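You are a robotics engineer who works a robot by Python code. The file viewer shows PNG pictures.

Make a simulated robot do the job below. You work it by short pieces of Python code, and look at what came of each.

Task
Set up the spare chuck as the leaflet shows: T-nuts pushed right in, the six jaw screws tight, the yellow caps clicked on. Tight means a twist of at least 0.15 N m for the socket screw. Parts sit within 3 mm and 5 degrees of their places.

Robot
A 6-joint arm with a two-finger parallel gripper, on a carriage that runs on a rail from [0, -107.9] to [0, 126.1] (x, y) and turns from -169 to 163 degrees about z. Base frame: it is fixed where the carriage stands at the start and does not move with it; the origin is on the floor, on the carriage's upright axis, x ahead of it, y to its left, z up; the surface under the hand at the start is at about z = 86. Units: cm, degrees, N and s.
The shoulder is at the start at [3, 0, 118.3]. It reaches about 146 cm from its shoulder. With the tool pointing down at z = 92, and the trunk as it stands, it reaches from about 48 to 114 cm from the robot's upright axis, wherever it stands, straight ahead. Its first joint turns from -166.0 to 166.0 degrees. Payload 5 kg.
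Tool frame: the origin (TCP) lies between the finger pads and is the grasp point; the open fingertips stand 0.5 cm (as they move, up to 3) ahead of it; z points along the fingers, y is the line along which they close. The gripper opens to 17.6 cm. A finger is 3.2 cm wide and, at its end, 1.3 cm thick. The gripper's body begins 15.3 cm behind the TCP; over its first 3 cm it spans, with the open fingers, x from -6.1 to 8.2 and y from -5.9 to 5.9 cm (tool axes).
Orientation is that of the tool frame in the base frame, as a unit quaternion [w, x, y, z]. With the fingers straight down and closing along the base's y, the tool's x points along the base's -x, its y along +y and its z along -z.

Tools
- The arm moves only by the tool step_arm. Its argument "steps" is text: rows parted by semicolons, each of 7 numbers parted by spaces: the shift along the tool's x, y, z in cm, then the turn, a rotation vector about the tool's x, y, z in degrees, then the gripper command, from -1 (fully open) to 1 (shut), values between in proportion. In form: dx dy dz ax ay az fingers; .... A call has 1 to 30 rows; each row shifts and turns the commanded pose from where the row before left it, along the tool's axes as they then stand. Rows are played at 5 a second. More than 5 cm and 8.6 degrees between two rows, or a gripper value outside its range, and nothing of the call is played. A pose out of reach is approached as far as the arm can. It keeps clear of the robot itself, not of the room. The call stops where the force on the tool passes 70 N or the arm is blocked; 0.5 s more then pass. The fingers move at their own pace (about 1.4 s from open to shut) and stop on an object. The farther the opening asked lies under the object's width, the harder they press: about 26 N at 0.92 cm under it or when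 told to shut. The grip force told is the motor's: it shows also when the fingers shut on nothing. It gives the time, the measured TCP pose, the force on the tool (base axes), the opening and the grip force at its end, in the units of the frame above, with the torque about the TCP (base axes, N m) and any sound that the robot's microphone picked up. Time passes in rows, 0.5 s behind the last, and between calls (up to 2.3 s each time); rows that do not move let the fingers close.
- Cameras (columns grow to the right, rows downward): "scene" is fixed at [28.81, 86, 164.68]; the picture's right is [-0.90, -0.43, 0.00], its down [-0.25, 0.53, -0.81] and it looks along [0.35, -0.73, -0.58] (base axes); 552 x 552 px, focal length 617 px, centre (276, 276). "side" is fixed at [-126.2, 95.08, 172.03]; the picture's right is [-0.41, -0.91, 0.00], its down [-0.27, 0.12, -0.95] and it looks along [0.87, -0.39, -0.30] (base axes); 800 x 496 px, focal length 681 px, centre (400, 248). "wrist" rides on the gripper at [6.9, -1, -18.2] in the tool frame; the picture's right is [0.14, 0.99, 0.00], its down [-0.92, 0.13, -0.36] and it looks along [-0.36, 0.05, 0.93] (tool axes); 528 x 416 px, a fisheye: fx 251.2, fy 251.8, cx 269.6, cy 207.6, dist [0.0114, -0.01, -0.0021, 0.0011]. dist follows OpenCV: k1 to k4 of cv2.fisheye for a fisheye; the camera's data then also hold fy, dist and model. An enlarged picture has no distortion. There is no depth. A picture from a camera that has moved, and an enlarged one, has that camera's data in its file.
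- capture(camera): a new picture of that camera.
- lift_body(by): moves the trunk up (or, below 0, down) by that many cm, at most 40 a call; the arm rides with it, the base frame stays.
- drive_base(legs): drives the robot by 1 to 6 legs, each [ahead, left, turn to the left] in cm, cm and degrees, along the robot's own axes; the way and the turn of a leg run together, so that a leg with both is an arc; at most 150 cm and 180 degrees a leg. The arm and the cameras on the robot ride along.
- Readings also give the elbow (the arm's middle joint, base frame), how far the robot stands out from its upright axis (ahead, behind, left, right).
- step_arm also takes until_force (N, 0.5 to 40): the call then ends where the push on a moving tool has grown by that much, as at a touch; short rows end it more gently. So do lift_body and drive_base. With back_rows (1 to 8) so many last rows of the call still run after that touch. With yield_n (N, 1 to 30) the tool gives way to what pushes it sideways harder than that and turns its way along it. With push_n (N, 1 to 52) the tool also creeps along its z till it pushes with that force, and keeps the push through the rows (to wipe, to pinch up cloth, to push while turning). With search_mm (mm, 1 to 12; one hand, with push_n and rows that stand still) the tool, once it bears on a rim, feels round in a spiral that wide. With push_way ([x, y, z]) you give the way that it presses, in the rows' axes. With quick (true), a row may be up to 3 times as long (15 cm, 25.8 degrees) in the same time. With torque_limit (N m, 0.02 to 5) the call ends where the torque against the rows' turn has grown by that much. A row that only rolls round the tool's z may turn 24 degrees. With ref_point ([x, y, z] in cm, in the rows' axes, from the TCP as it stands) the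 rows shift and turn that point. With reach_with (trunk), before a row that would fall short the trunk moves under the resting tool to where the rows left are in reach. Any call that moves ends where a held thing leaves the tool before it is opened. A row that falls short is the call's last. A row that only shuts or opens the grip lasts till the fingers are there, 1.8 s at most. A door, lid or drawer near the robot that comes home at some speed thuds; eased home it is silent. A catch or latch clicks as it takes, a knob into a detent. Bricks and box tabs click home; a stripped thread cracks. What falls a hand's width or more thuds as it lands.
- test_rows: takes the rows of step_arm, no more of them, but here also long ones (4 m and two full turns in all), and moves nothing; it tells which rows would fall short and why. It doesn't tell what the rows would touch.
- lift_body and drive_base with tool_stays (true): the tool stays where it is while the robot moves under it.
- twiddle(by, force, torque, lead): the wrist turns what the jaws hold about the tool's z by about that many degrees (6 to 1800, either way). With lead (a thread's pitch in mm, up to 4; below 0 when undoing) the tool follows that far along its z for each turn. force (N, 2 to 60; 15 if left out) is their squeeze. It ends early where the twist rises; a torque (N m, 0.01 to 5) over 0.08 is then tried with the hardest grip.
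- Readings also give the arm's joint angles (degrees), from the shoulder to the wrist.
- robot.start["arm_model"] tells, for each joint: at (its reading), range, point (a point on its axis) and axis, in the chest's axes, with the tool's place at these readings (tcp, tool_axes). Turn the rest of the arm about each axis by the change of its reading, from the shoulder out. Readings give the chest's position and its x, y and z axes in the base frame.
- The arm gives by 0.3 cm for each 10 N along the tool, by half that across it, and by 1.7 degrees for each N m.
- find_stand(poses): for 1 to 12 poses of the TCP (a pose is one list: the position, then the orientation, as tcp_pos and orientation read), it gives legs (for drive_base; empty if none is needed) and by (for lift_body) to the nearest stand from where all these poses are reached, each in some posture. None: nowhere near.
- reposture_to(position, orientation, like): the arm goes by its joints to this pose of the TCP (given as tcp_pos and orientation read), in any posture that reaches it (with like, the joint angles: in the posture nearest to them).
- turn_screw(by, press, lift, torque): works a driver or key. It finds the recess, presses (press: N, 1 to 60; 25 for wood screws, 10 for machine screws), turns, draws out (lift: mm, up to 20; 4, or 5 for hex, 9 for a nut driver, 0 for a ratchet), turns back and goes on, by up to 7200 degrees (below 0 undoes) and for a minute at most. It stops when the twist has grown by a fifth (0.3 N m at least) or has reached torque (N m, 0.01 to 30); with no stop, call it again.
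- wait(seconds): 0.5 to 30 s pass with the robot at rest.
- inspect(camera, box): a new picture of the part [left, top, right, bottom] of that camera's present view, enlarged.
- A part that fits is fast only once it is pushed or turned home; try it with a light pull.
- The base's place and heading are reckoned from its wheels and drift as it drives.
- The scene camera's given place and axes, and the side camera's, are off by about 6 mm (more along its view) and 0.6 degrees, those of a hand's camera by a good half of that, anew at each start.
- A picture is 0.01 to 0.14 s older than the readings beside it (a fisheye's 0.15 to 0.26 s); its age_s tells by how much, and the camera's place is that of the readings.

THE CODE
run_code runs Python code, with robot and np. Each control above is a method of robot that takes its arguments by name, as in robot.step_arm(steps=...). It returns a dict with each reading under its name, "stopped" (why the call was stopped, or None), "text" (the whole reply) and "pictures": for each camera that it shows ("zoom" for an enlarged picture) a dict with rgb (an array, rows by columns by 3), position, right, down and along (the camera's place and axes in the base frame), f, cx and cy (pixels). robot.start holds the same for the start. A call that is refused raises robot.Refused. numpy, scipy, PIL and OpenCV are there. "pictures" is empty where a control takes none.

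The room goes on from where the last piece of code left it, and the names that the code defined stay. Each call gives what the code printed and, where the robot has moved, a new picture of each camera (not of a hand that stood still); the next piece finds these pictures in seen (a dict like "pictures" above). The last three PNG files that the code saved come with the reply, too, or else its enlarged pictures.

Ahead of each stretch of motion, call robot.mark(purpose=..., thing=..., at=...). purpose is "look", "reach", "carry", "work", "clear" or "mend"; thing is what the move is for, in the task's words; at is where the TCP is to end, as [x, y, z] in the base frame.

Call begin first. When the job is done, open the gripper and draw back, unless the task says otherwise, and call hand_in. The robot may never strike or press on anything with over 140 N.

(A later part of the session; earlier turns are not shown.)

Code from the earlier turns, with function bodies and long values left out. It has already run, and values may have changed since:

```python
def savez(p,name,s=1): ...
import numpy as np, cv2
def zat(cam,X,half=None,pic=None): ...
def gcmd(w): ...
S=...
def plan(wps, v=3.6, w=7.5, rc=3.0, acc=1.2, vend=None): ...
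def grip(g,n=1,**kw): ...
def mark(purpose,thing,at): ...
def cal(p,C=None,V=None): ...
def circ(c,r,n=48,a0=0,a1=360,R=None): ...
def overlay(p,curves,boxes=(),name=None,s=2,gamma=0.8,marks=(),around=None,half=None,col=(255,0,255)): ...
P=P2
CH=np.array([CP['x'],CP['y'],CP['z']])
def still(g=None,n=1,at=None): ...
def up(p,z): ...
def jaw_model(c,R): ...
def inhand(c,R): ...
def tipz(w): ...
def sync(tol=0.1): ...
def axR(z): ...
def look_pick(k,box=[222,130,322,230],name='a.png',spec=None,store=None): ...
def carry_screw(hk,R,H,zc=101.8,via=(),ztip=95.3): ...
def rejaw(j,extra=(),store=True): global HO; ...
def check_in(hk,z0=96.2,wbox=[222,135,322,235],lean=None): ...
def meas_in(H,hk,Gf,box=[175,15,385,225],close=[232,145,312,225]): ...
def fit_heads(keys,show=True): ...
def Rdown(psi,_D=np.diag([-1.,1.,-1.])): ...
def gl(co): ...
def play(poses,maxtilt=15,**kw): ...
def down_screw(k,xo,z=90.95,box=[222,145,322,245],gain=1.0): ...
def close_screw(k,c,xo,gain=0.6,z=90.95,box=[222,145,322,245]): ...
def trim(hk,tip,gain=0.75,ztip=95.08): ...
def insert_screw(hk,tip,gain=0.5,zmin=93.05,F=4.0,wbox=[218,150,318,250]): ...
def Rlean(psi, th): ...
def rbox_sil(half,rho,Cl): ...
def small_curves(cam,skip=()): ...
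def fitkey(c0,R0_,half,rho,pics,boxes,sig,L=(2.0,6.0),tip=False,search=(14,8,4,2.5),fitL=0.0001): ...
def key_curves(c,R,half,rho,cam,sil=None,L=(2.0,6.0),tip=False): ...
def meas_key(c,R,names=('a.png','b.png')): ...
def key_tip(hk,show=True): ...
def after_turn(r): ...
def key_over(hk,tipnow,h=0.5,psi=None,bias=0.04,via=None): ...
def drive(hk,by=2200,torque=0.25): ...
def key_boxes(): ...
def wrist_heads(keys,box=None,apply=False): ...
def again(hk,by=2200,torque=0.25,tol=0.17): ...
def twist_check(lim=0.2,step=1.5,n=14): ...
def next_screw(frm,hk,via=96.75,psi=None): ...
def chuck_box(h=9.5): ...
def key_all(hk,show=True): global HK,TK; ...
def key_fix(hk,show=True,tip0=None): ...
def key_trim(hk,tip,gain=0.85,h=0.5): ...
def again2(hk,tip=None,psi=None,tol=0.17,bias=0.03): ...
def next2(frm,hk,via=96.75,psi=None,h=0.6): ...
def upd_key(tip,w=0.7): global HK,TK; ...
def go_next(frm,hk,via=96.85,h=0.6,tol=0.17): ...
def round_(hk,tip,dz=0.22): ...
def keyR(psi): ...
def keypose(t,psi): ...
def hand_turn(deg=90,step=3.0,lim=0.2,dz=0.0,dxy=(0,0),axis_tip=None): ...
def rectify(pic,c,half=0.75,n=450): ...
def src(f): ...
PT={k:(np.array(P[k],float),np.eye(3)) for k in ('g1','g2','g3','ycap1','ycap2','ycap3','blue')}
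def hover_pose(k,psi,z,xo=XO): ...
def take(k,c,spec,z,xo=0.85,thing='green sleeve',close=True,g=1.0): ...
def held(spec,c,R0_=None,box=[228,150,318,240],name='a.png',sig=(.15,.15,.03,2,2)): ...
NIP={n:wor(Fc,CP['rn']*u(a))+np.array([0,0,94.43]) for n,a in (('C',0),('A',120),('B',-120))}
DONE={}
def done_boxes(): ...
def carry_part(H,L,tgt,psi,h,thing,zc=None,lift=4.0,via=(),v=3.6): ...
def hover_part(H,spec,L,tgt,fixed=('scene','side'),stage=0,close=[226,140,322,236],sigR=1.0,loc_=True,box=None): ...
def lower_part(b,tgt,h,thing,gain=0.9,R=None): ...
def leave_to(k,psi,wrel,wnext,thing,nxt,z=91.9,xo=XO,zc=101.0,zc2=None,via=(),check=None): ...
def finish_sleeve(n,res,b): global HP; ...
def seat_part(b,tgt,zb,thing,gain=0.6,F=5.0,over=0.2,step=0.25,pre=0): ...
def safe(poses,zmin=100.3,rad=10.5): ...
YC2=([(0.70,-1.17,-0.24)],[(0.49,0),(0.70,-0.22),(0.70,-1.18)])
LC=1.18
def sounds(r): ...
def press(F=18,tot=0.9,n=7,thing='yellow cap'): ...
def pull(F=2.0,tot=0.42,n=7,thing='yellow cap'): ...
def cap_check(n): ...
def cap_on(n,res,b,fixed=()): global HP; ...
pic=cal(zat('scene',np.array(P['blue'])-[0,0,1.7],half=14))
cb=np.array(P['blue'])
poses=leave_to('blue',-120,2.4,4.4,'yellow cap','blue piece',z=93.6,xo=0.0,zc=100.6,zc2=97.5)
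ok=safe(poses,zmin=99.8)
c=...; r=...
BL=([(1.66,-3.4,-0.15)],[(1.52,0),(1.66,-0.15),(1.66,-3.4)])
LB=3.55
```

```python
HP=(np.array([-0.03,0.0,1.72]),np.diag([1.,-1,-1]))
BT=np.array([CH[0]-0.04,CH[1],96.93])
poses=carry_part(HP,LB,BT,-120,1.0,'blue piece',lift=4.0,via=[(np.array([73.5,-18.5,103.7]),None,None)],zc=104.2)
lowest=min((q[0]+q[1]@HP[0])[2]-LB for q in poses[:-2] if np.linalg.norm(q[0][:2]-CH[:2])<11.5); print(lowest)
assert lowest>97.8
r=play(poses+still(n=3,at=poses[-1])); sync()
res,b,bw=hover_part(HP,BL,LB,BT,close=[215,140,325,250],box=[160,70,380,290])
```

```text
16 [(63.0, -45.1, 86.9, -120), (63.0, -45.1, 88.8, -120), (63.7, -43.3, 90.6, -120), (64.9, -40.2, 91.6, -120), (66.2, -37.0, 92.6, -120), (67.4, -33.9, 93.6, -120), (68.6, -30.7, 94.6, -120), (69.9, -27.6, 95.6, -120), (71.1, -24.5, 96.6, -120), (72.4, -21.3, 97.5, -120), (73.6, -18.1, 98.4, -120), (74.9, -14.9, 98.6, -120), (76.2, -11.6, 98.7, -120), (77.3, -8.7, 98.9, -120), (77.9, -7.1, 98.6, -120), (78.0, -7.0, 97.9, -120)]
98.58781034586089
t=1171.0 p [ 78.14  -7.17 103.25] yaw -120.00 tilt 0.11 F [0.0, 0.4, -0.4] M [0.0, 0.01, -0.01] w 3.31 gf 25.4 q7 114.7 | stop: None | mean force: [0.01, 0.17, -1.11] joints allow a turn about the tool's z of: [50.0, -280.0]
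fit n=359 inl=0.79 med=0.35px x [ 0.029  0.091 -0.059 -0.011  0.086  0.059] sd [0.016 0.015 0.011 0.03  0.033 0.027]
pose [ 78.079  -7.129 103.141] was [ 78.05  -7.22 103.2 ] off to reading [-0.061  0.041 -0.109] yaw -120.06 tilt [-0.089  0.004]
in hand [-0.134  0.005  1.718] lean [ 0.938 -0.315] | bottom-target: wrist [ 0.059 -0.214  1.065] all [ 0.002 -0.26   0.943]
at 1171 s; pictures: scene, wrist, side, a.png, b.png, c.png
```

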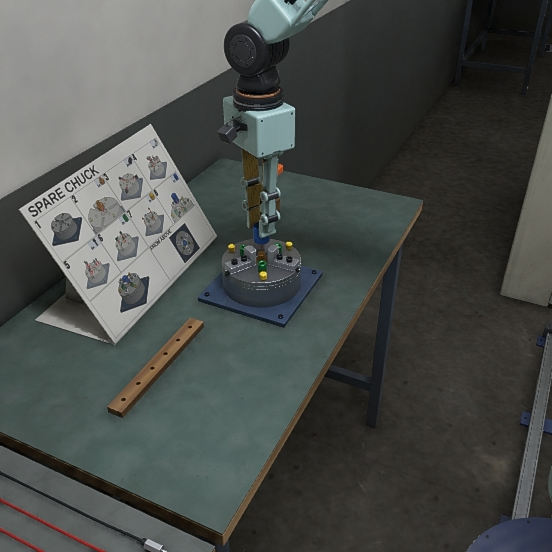

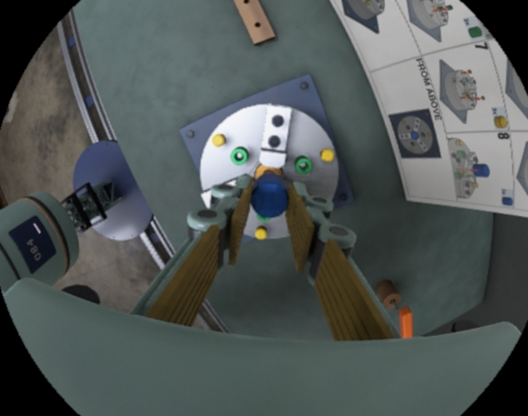

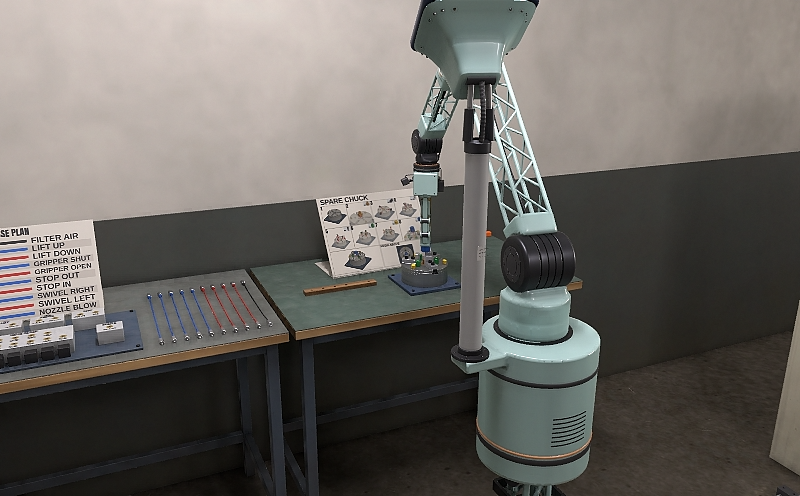

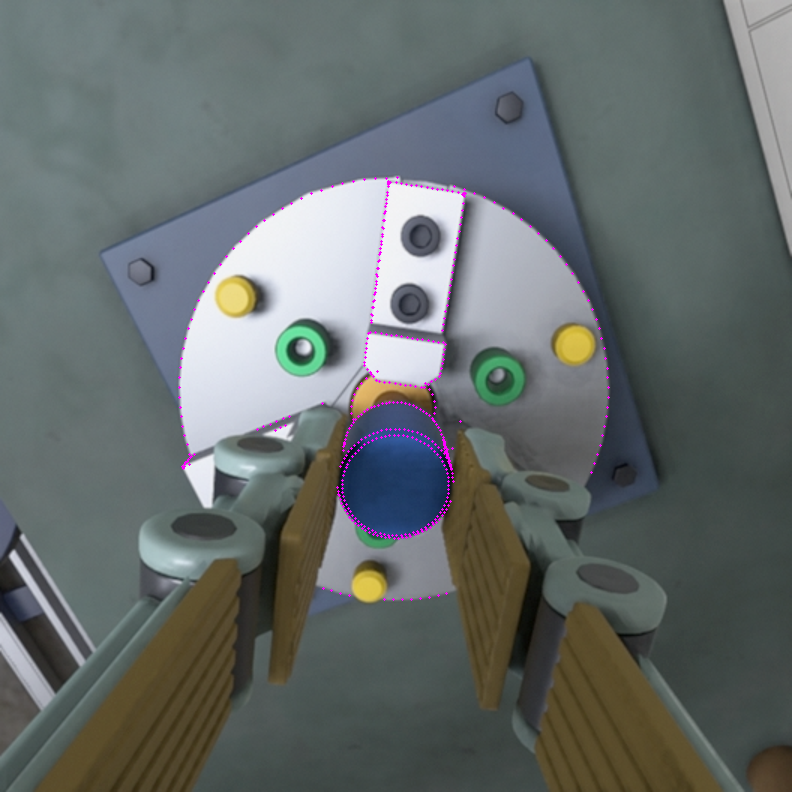

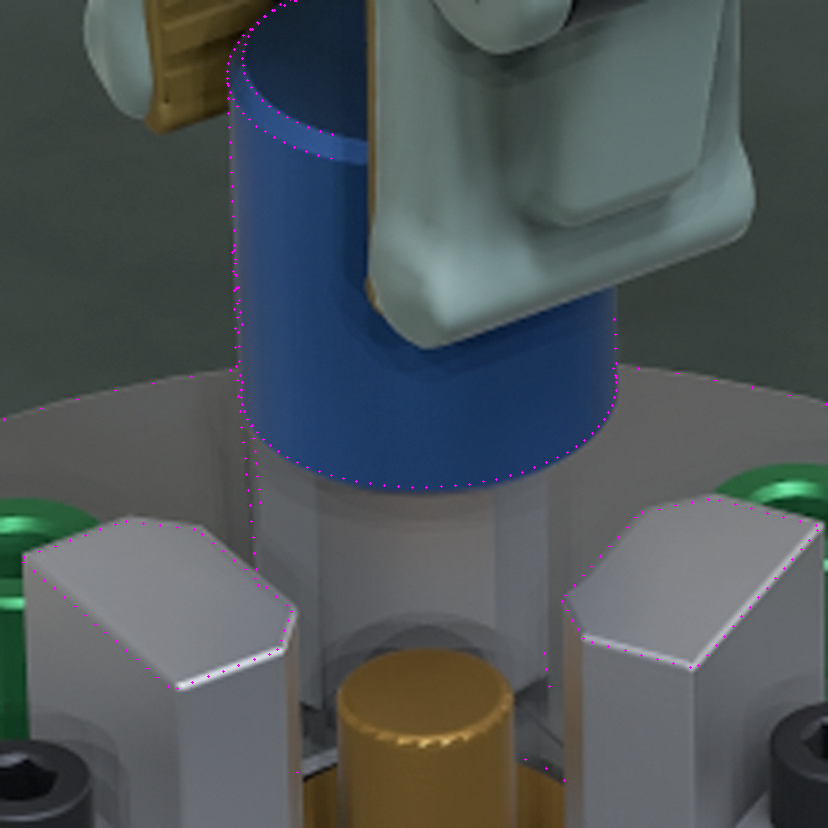

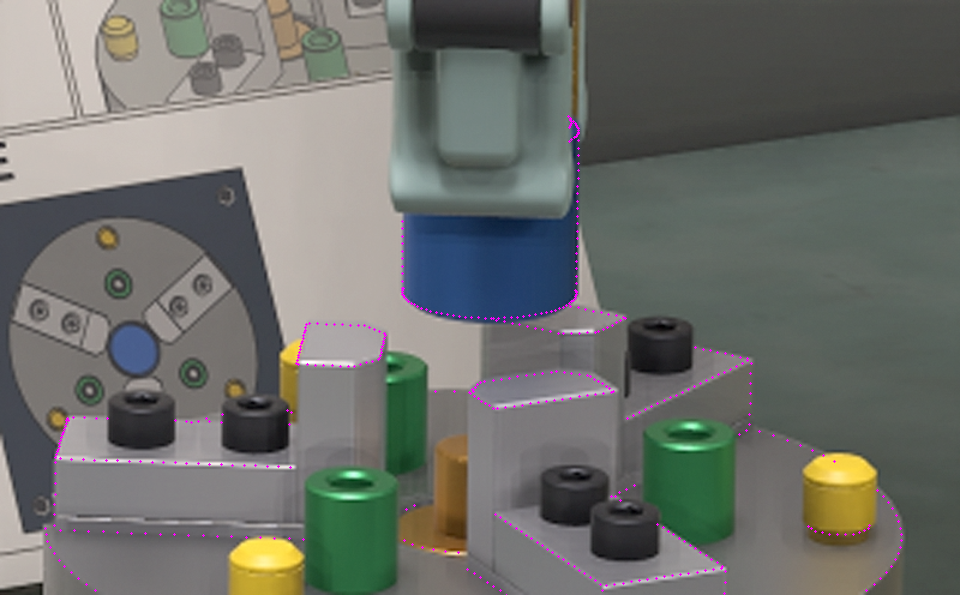

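```python
HP=(inhand(res[0],res[1])[0],HP[1])
lower_part(0.7*b+0.3*bw,BT,0.3,'blue piece',gain=0.85)
res,b,bw=hover_part(HP,BL,LB,BT,close=[215,140,325,250],box=[160,70,380,290])
```

```text
t=1171.7 p [ 78.11  -6.78 102.84] yaw -120.00 tilt 0.11 F [-0.3, 0.7, -0.4] M [-0.01, -0.04, -0.02] w 3.31 gf 25.5 q7 115.0 | stop: None | mean force: [0.3, 0.33, -0.98] joints allow a turn about the tool's z of: [50.0, -280.0]
fit n=331 inl=0.75 med=0.41px x [ 0.03   0.173  0.054 -0.071  0.104 -0.022] sd [0.016 0.015 0.012 0.032 0.034 0.031]
pose [ 78.093  -6.747 102.515] was [ 78.063  -6.92  102.461] off to reading [-0.017  0.033 -0.325] yaw -120.01 tilt [-0.135  0.095]
in hand [-0.131 -0.012  1.669] lean [1.365 0.392] | bottom-target: wrist [0.051 0.147 0.441] all [-0.024  0.092  0.367]
at 1172 s; pictures: scene, wrist, side, a.png, b.png, c.png
```

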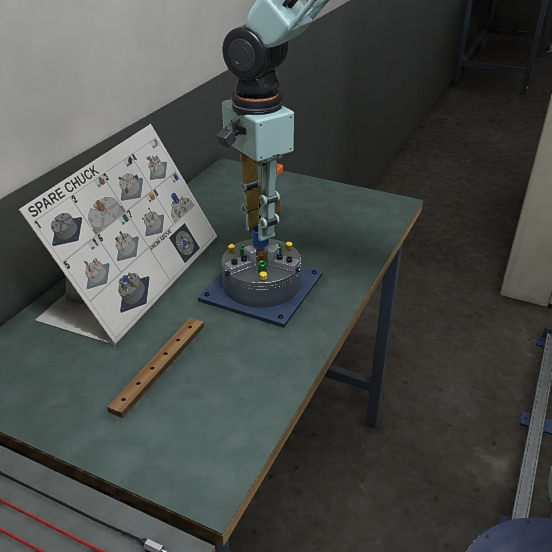

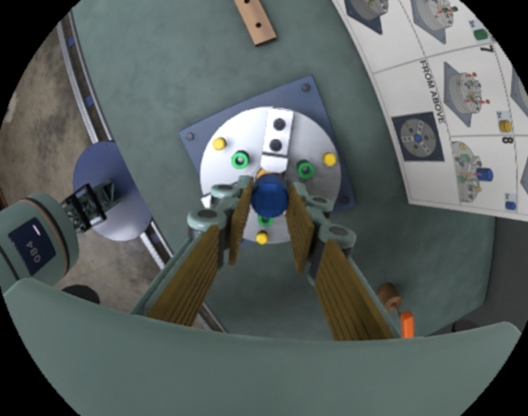

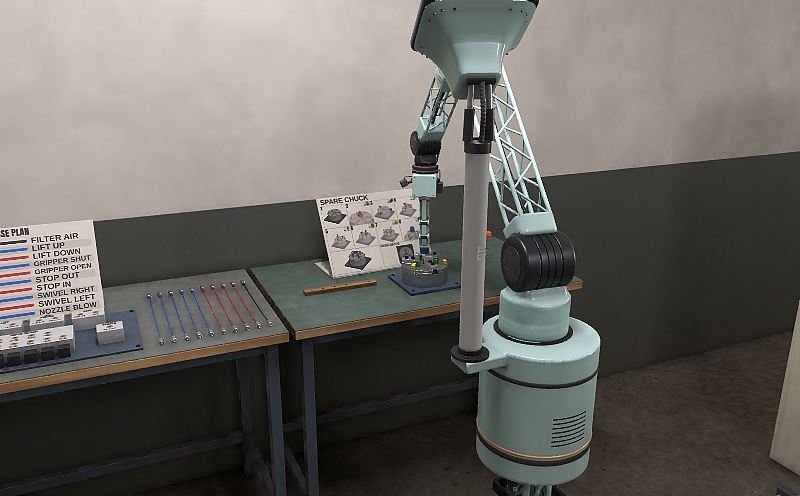

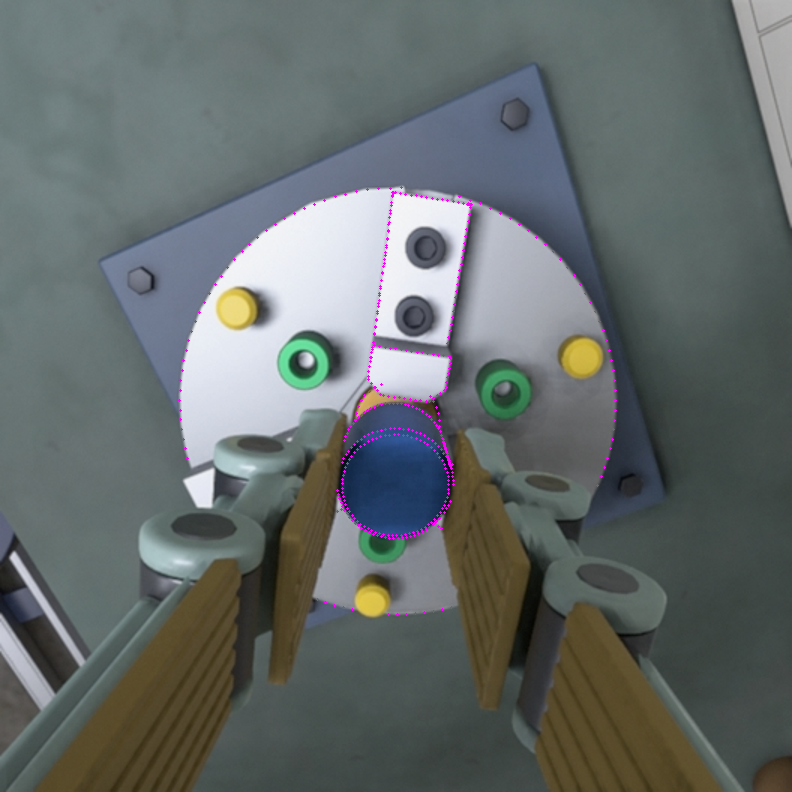

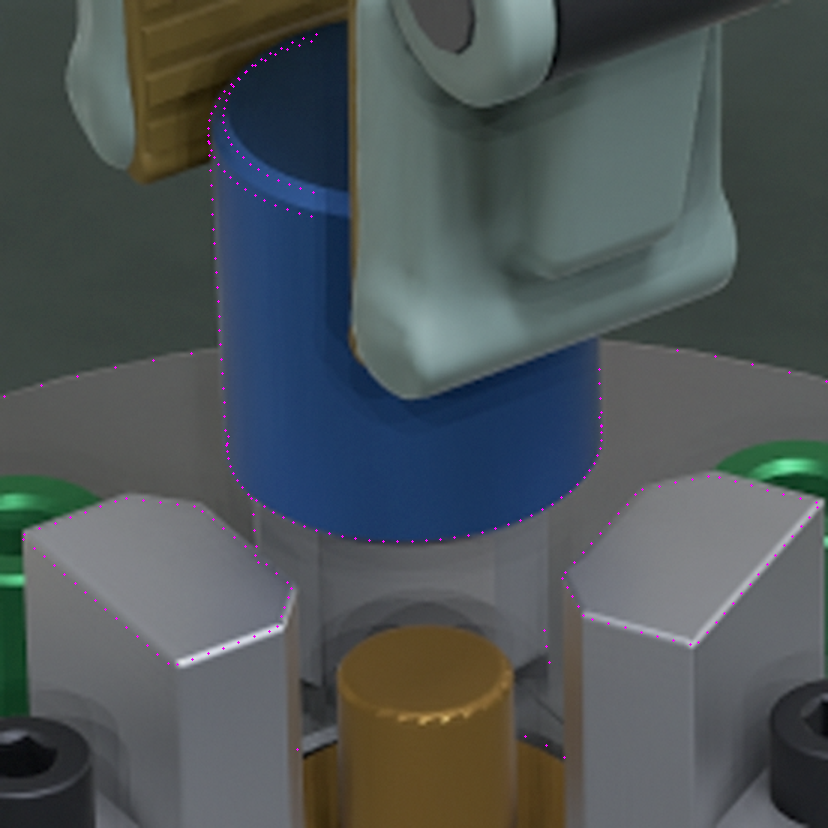

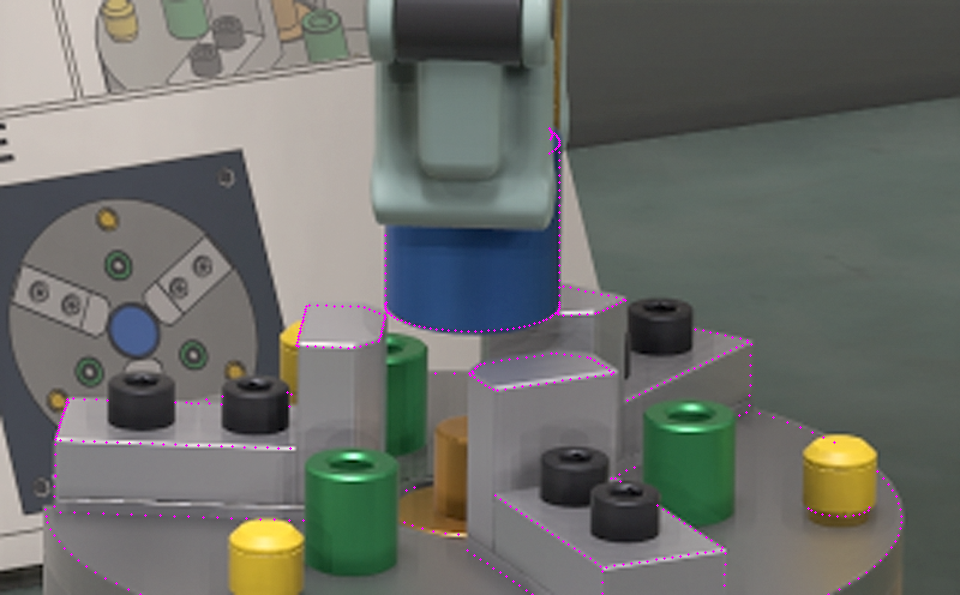

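```python
r=seat_part((b+bw)/2,BT,95.03,'blue piece',gain=0.75,F=4.5,step=0.3,over=0.3,pre=1)
print(sounds(r))
```

```text
t=1174.4 p [ 78.07  -6.9  100.38] yaw -120.00 tilt 0.11 F [-0.6, 0.6, 0.7] M [0.02, 0.03, 0.02] w 3.31 gf 26.0 q7 114.8 | stop: stopped in row 11: the force on the tool changed by as much as was asked; the commanded pose now lies on the row's line, as far along as the tool got | joints allow a turn about the tool's z of: [50.0, -280.0] stopped in row 11: the force on the tool changed by as much as was asked; the commanded pose now lies on the row's line, as far along as the tool got
  now at [ 78.083  -6.837 100.055]
down 2.460000000000008 bottom z 94.8743727126925
[]
at 1174 s; pictures: scene, wrist, side, b.png, c.png, a.png
```

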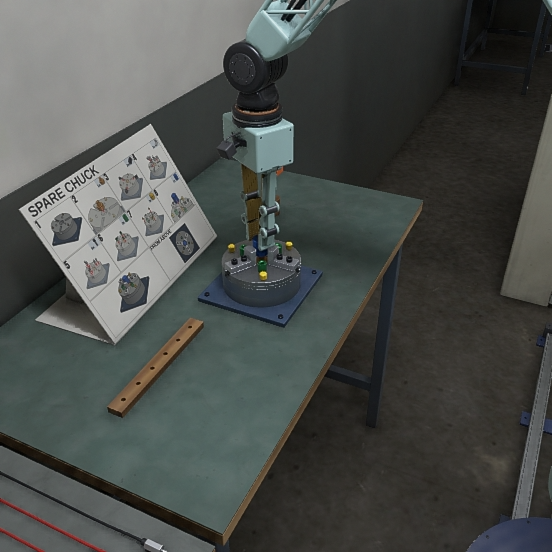

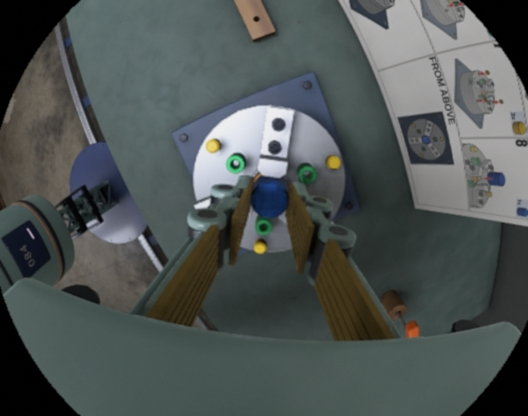

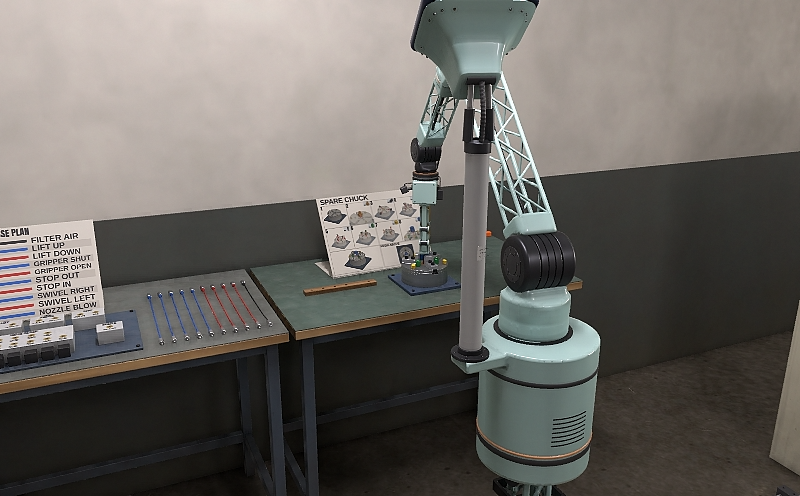

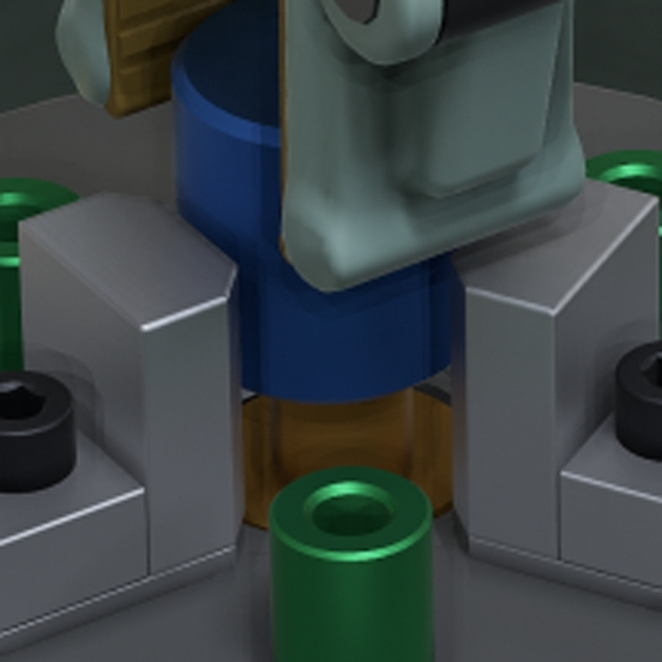

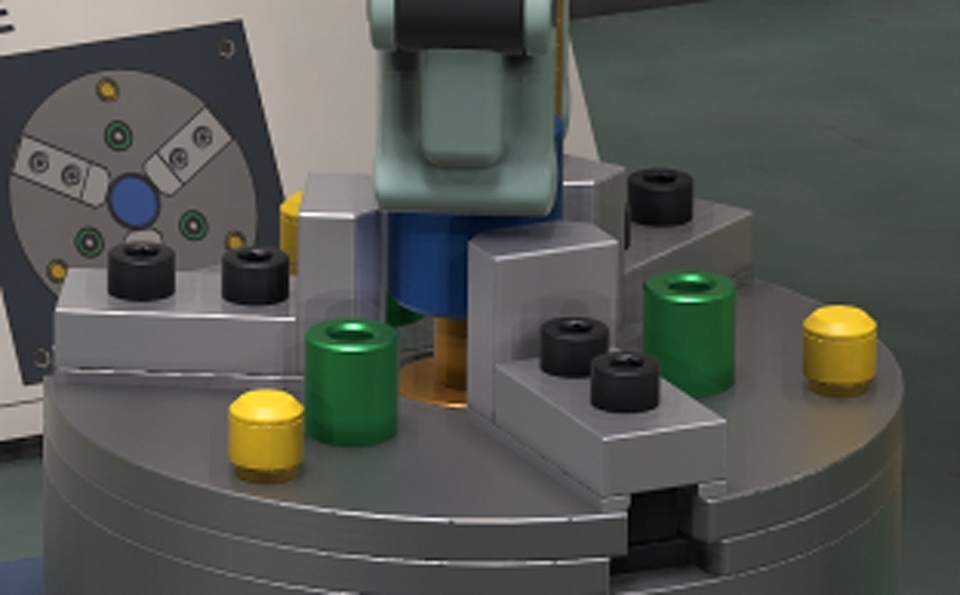

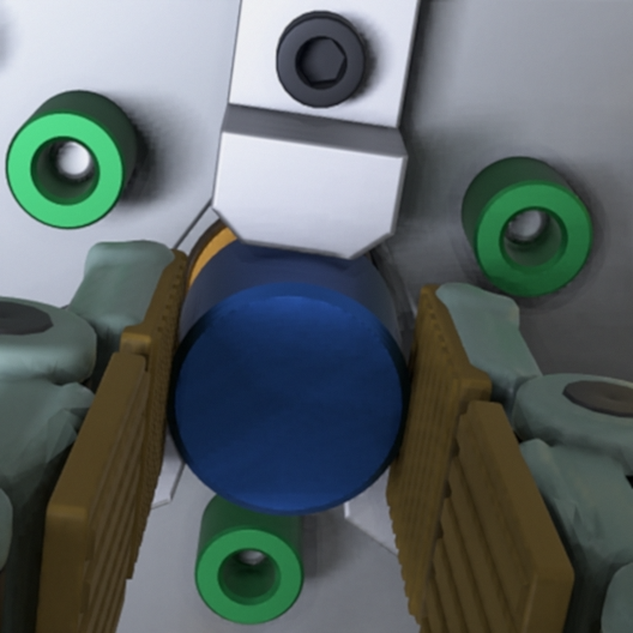

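```python
res,b,bw=hover_part(HP,BL,LB,up(CH[:2],95.03),close=[215,140,325,250],box=[160,70,380,290])
print('fingertips z',S.cp[2]-tipz(3.31))
```

```text
fit n=329 inl=0.74 med=0.40px x [ 0.084  0.083 -0.006 -0.036  0.065 -0.026] sd [0.014 0.014 0.01  0.032 0.033 0.029]
pose [ 78.167  -6.867 100.224] was [ 78.083  -6.95  100.23 ] off to reading [ 0.097  0.033 -0.156] yaw -120.14 tilt [-0.04   0.004]
in hand [-0.105 -0.014  1.644] lean [0.959 0.476] | bottom-target: wrist [0.087 0.021 0.043] all [ 0.048 -0.012  0.001]
fingertips z 97.28771944988034
at 1174 s; pictures: a.png, b.png, c.png
```

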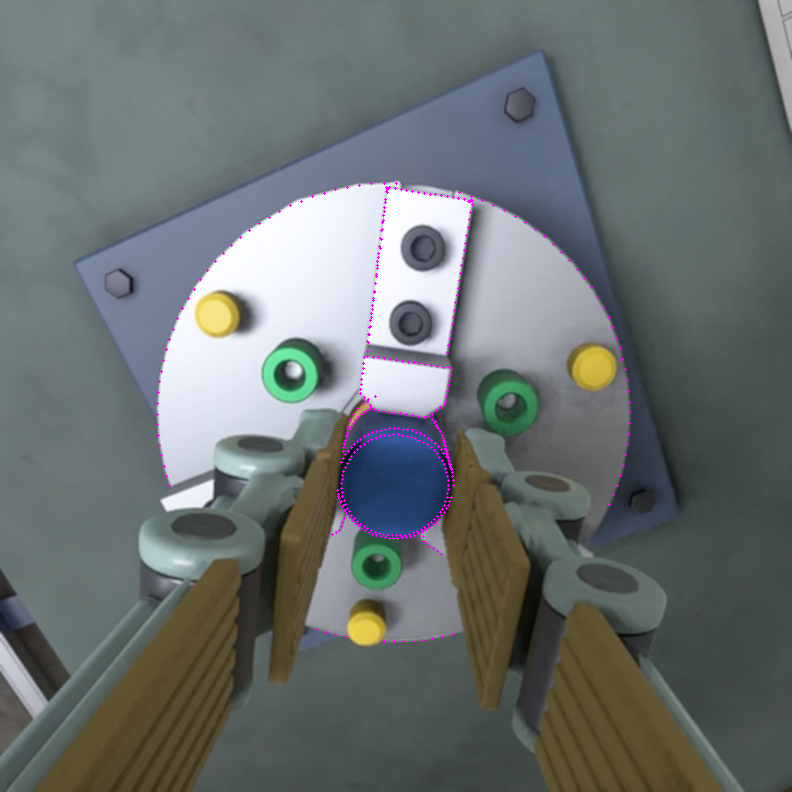

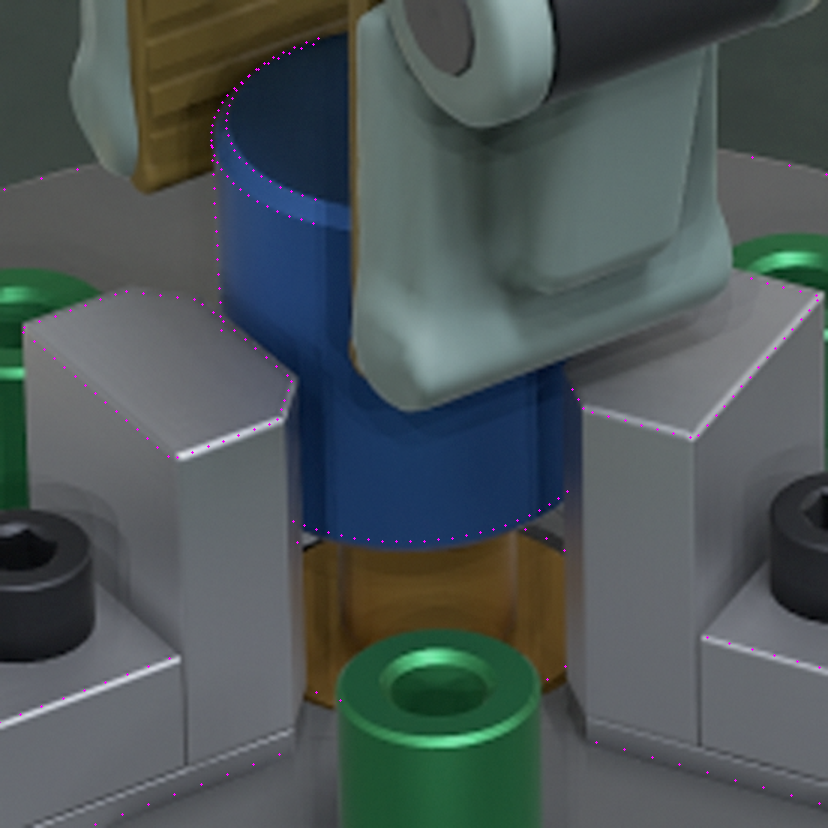

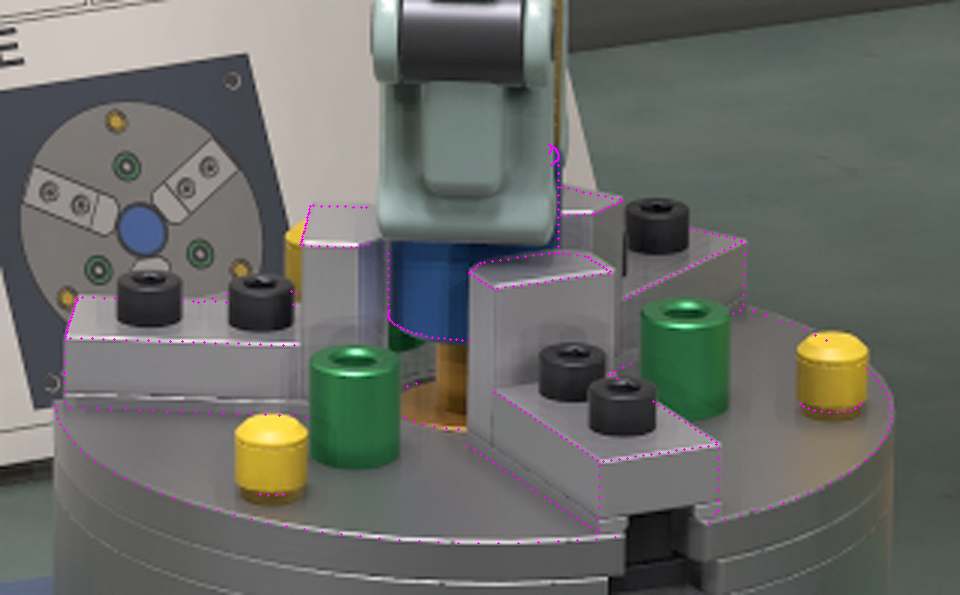

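```python
mark('clear','blue piece',np.array([68,-12,116.]))
r=grip(gcmd(4.4),n=1); sync()
print(S.last['width'], S.last['wrist_force'], S.cp)
poses=plan([(up(S.cp[:2],106.5),None,None),(np.array([68,-12,116.]),None,-1)])
print(len(poses))
for q in poses: print(np.round(q[0],2), round(q[2],2))
```

```text
t=1175.1 p [ 78.07  -6.9  100.38] yaw -120.00 tilt 0.11 F [0.0, -0.3, -0.6] M [0.0, 0.03, -0.01] w 4.43 gf 0.1 q7 114.8 | stop: None | mean force: [0.31, 0.13, -0.17] joints allow a turn about the tool's z of: [50.0, -280.0]
4.43 [0.0, -0.3, -0.6] [ 78.08   -6.95  100.224]
9
[ 78.08  -6.95 100.99] 0.5
[ 78.08  -6.95 102.85] 0.5
[ 77.78  -7.1  105.64] 0.5
[ 76.31  -7.84 108.16] 0.24
[ 74.07  -8.96 110.28] -0.1
[ 71.82 -10.09 112.4 ] -0.43
[ 69.8  -11.1  114.31] -0.73
[ 68.52 -11.74 115.51] -0.92
[ 68. -12. 116.] -1.0
at 1175 s; pictures: scene, wrist, side
```

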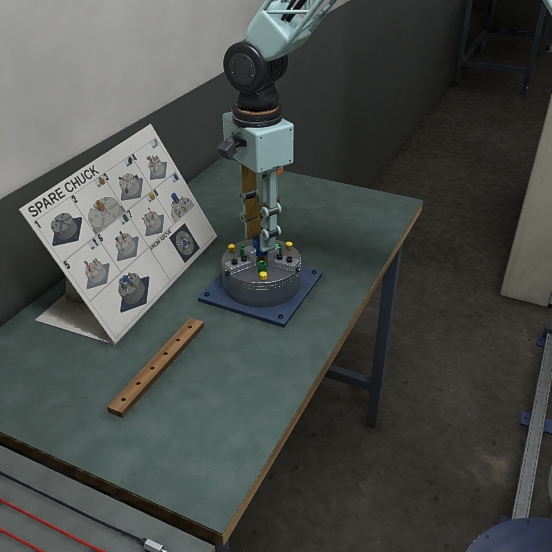

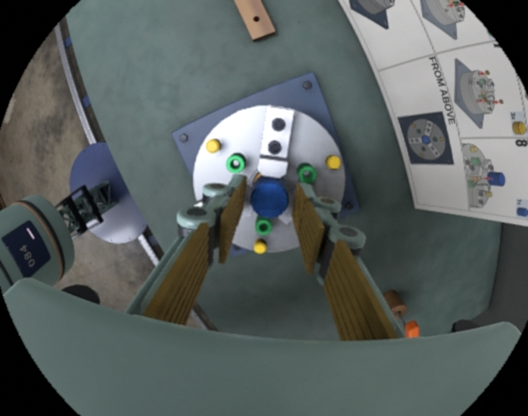

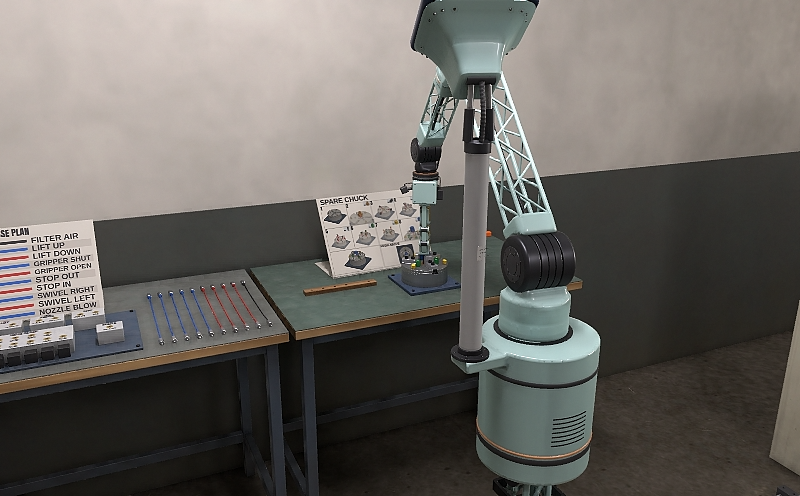

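```python
def _ray(p,u,v):
    d=np.array(p['along'])+np.array(p['right'])*(u-p['cx'])/p['f']+np.array(p['down'])*(v-p['cy'])/p['f']
    return np.array(p['position'],float),d/np.linalg.norm(d)
_A=np.zeros((3,3));_b=np.zeros(3)
for cam,uv in (('scene',(281,170)),('side',(489,232))):
    o,d=_ray(seen[cam],*uv); M=np.eye(3)-np.outer(d,d); _A+=M; _b+=M@o
_key=np.linalg.solve(_A,_b); print('key top',_key)
_min=1e9
for q in poses:
    w=(1-q[2])/2*17.6
    for s in (-1,1):
        tip=q[0]+q[1]@np.array([0,s*(w/2+1.3),3.0])
        _min=min(_min,np.linalg.norm(tip-_key))
print('min dist',_min)
if _min>6:
    r=play(poses+still(n=2,at=poses[-1]))
```

```text
key top [ 86.2   -37.789  99.385]
min dist 26.53405679065893
t=1177.4 p [ 68.08 -12.   116.33] yaw -120.00 tilt 0.23 F [-0.5, 0.1, 0.2] M [0.01, 0.0, -0.01] w 17.61 gf 0.2 q7 109.3 | stop: None | mean force: [-0.54, 0.06, 0.38] joints allow a turn about the tool's z of: [60.0, -280.0]
at 1177 s; pictures: scene, wrist, side
```

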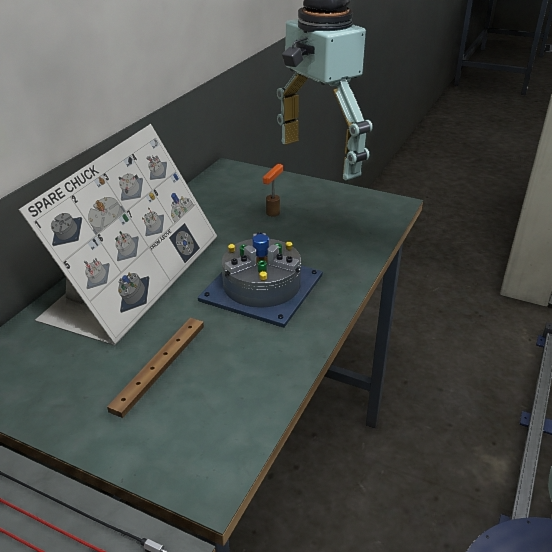

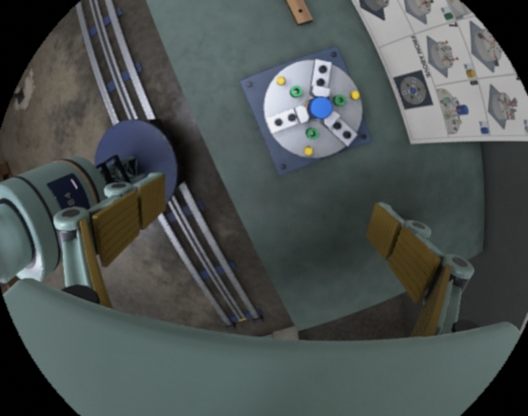

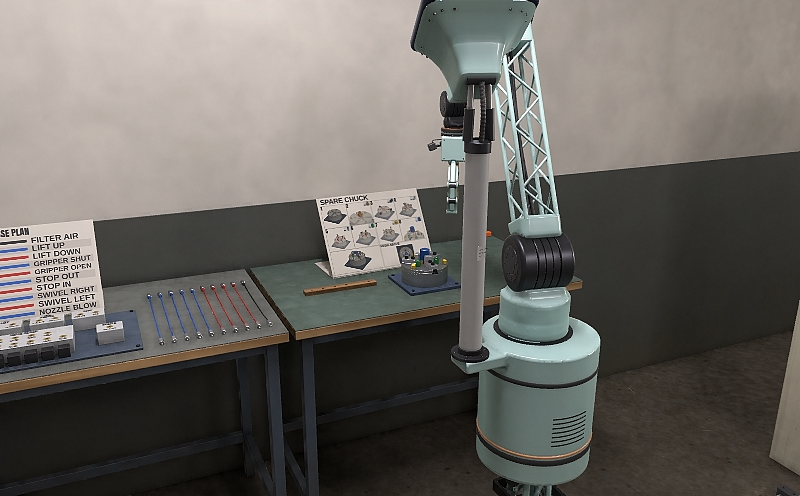

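```python
a=robot.inspect(camera='scene',box=[212,218,312,318])['pictures']['zoom']
b=robot.inspect(camera='wrist',box=[250,45,380,175])['pictures']['zoom']
c=robot.inspect(camera='scene',box=[90,180,220,320])['pictures']['zoom']
savez(a,'a.png',1.5); savez(b,'b.png',1.5); savez(c,'c.png',1.5)
```

```text
at 1177 s; pictures: a.png, b.png, c.png
```

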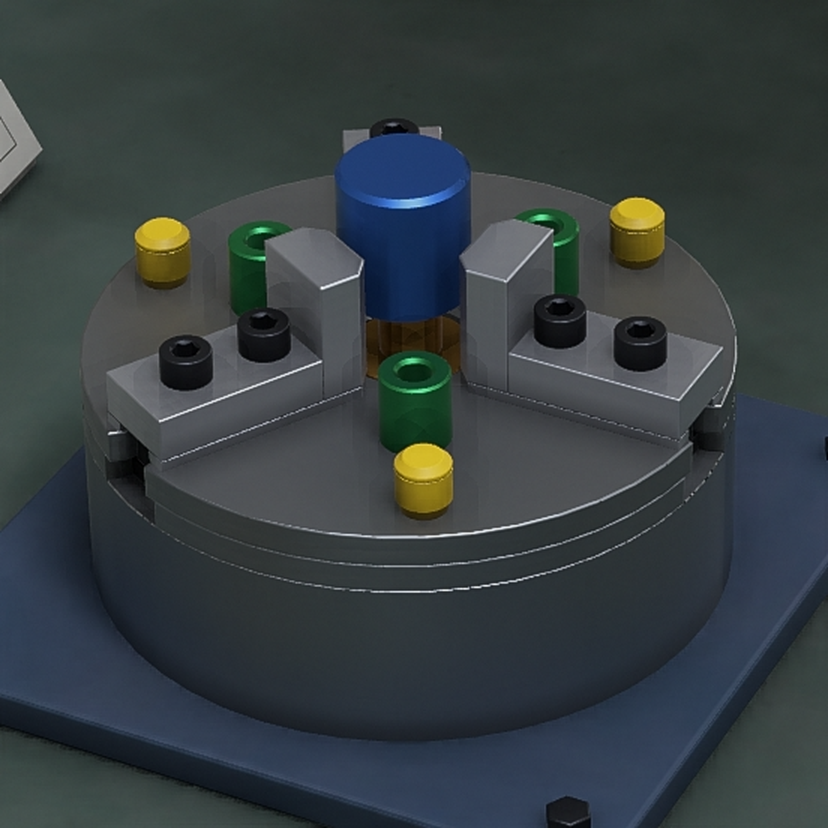

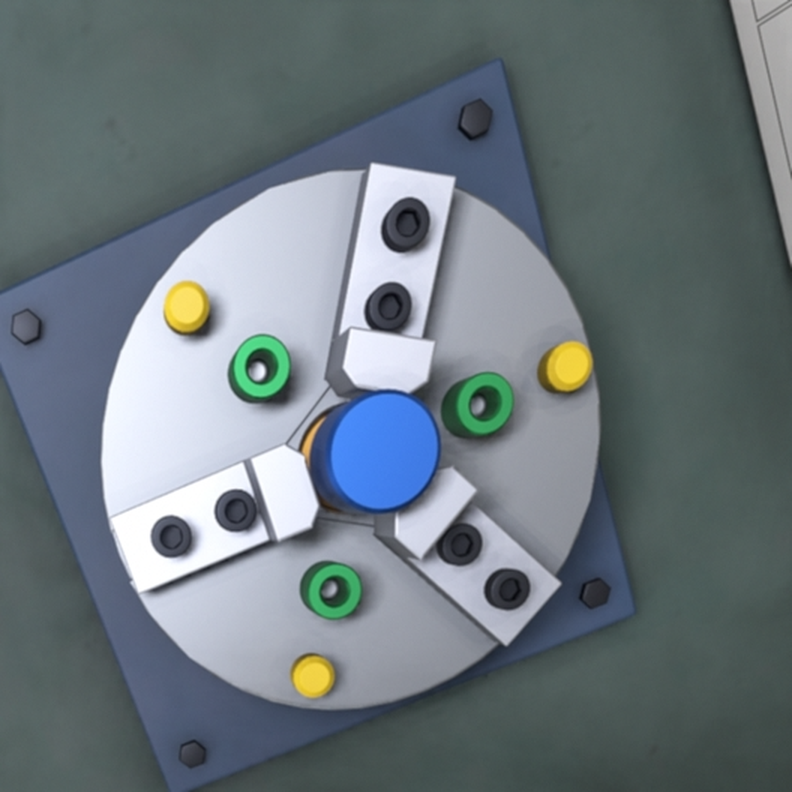

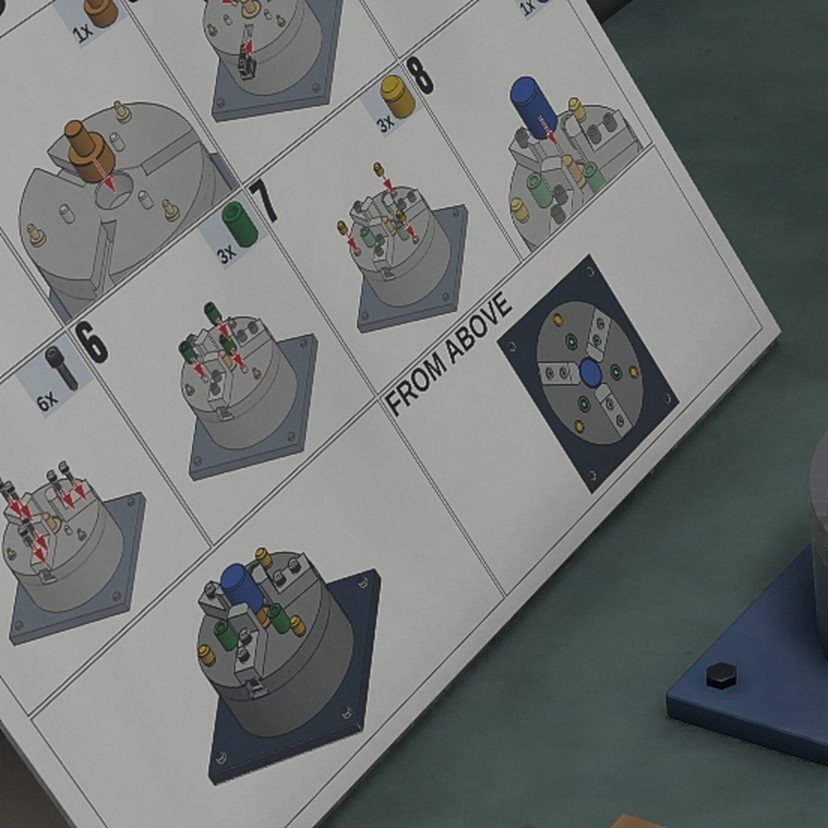

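```python
a=robot.inspect(camera='scene',box=[110,262,160,312])['pictures']['zoom']
savez(a,'a.png',1.5)
b=robot.inspect(camera='side',box=[392,232,456,296])['pictures']['zoom']
savez(b,'b.png',1.5)
c=robot.inspect(camera='side',box=[335,238,380,283])['pictures']['zoom']
savez(c,'c.png',1.5)
```

```text
at 1177 s; pictures: a.png, b.png, c.png
```

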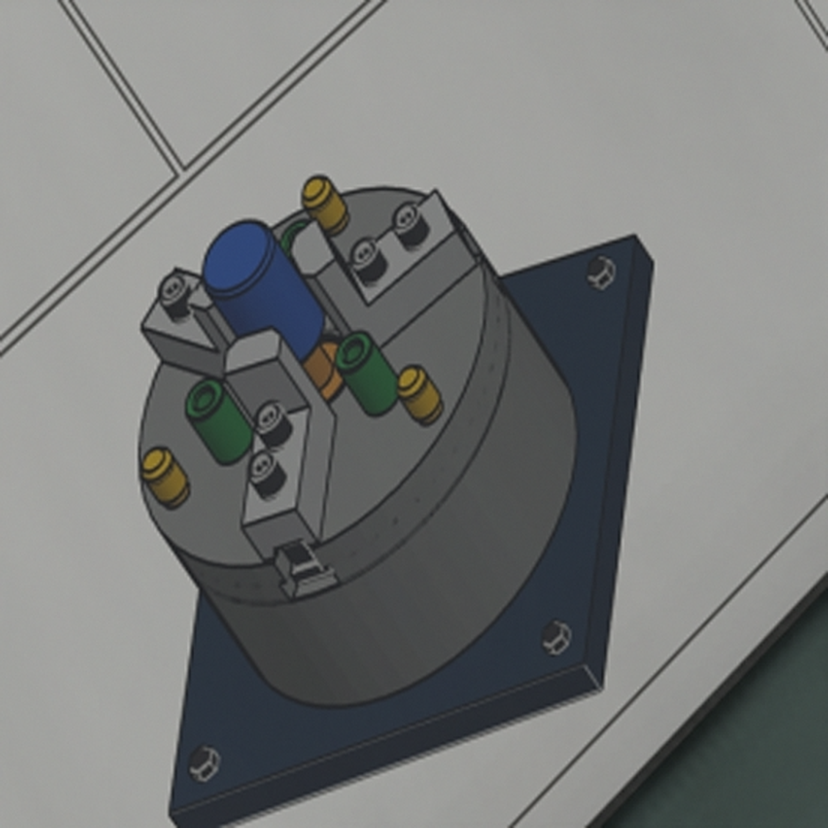

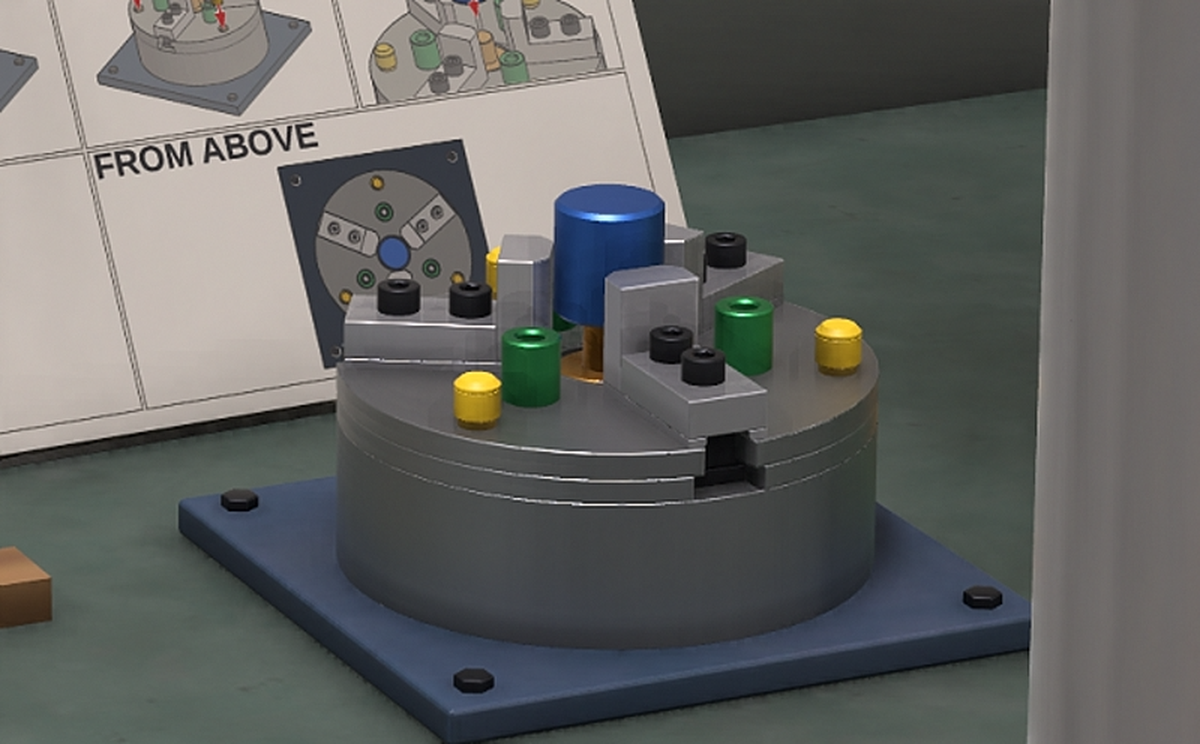

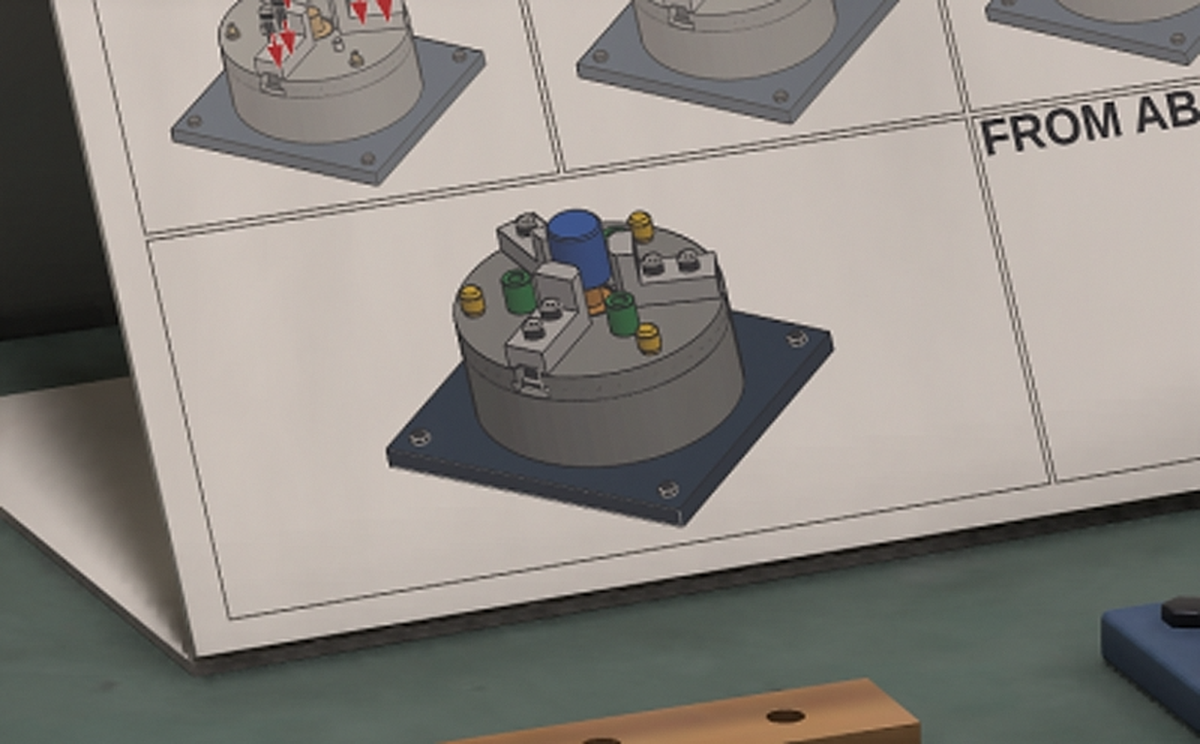

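Request:
hand_in()

```text
Handed in.
```

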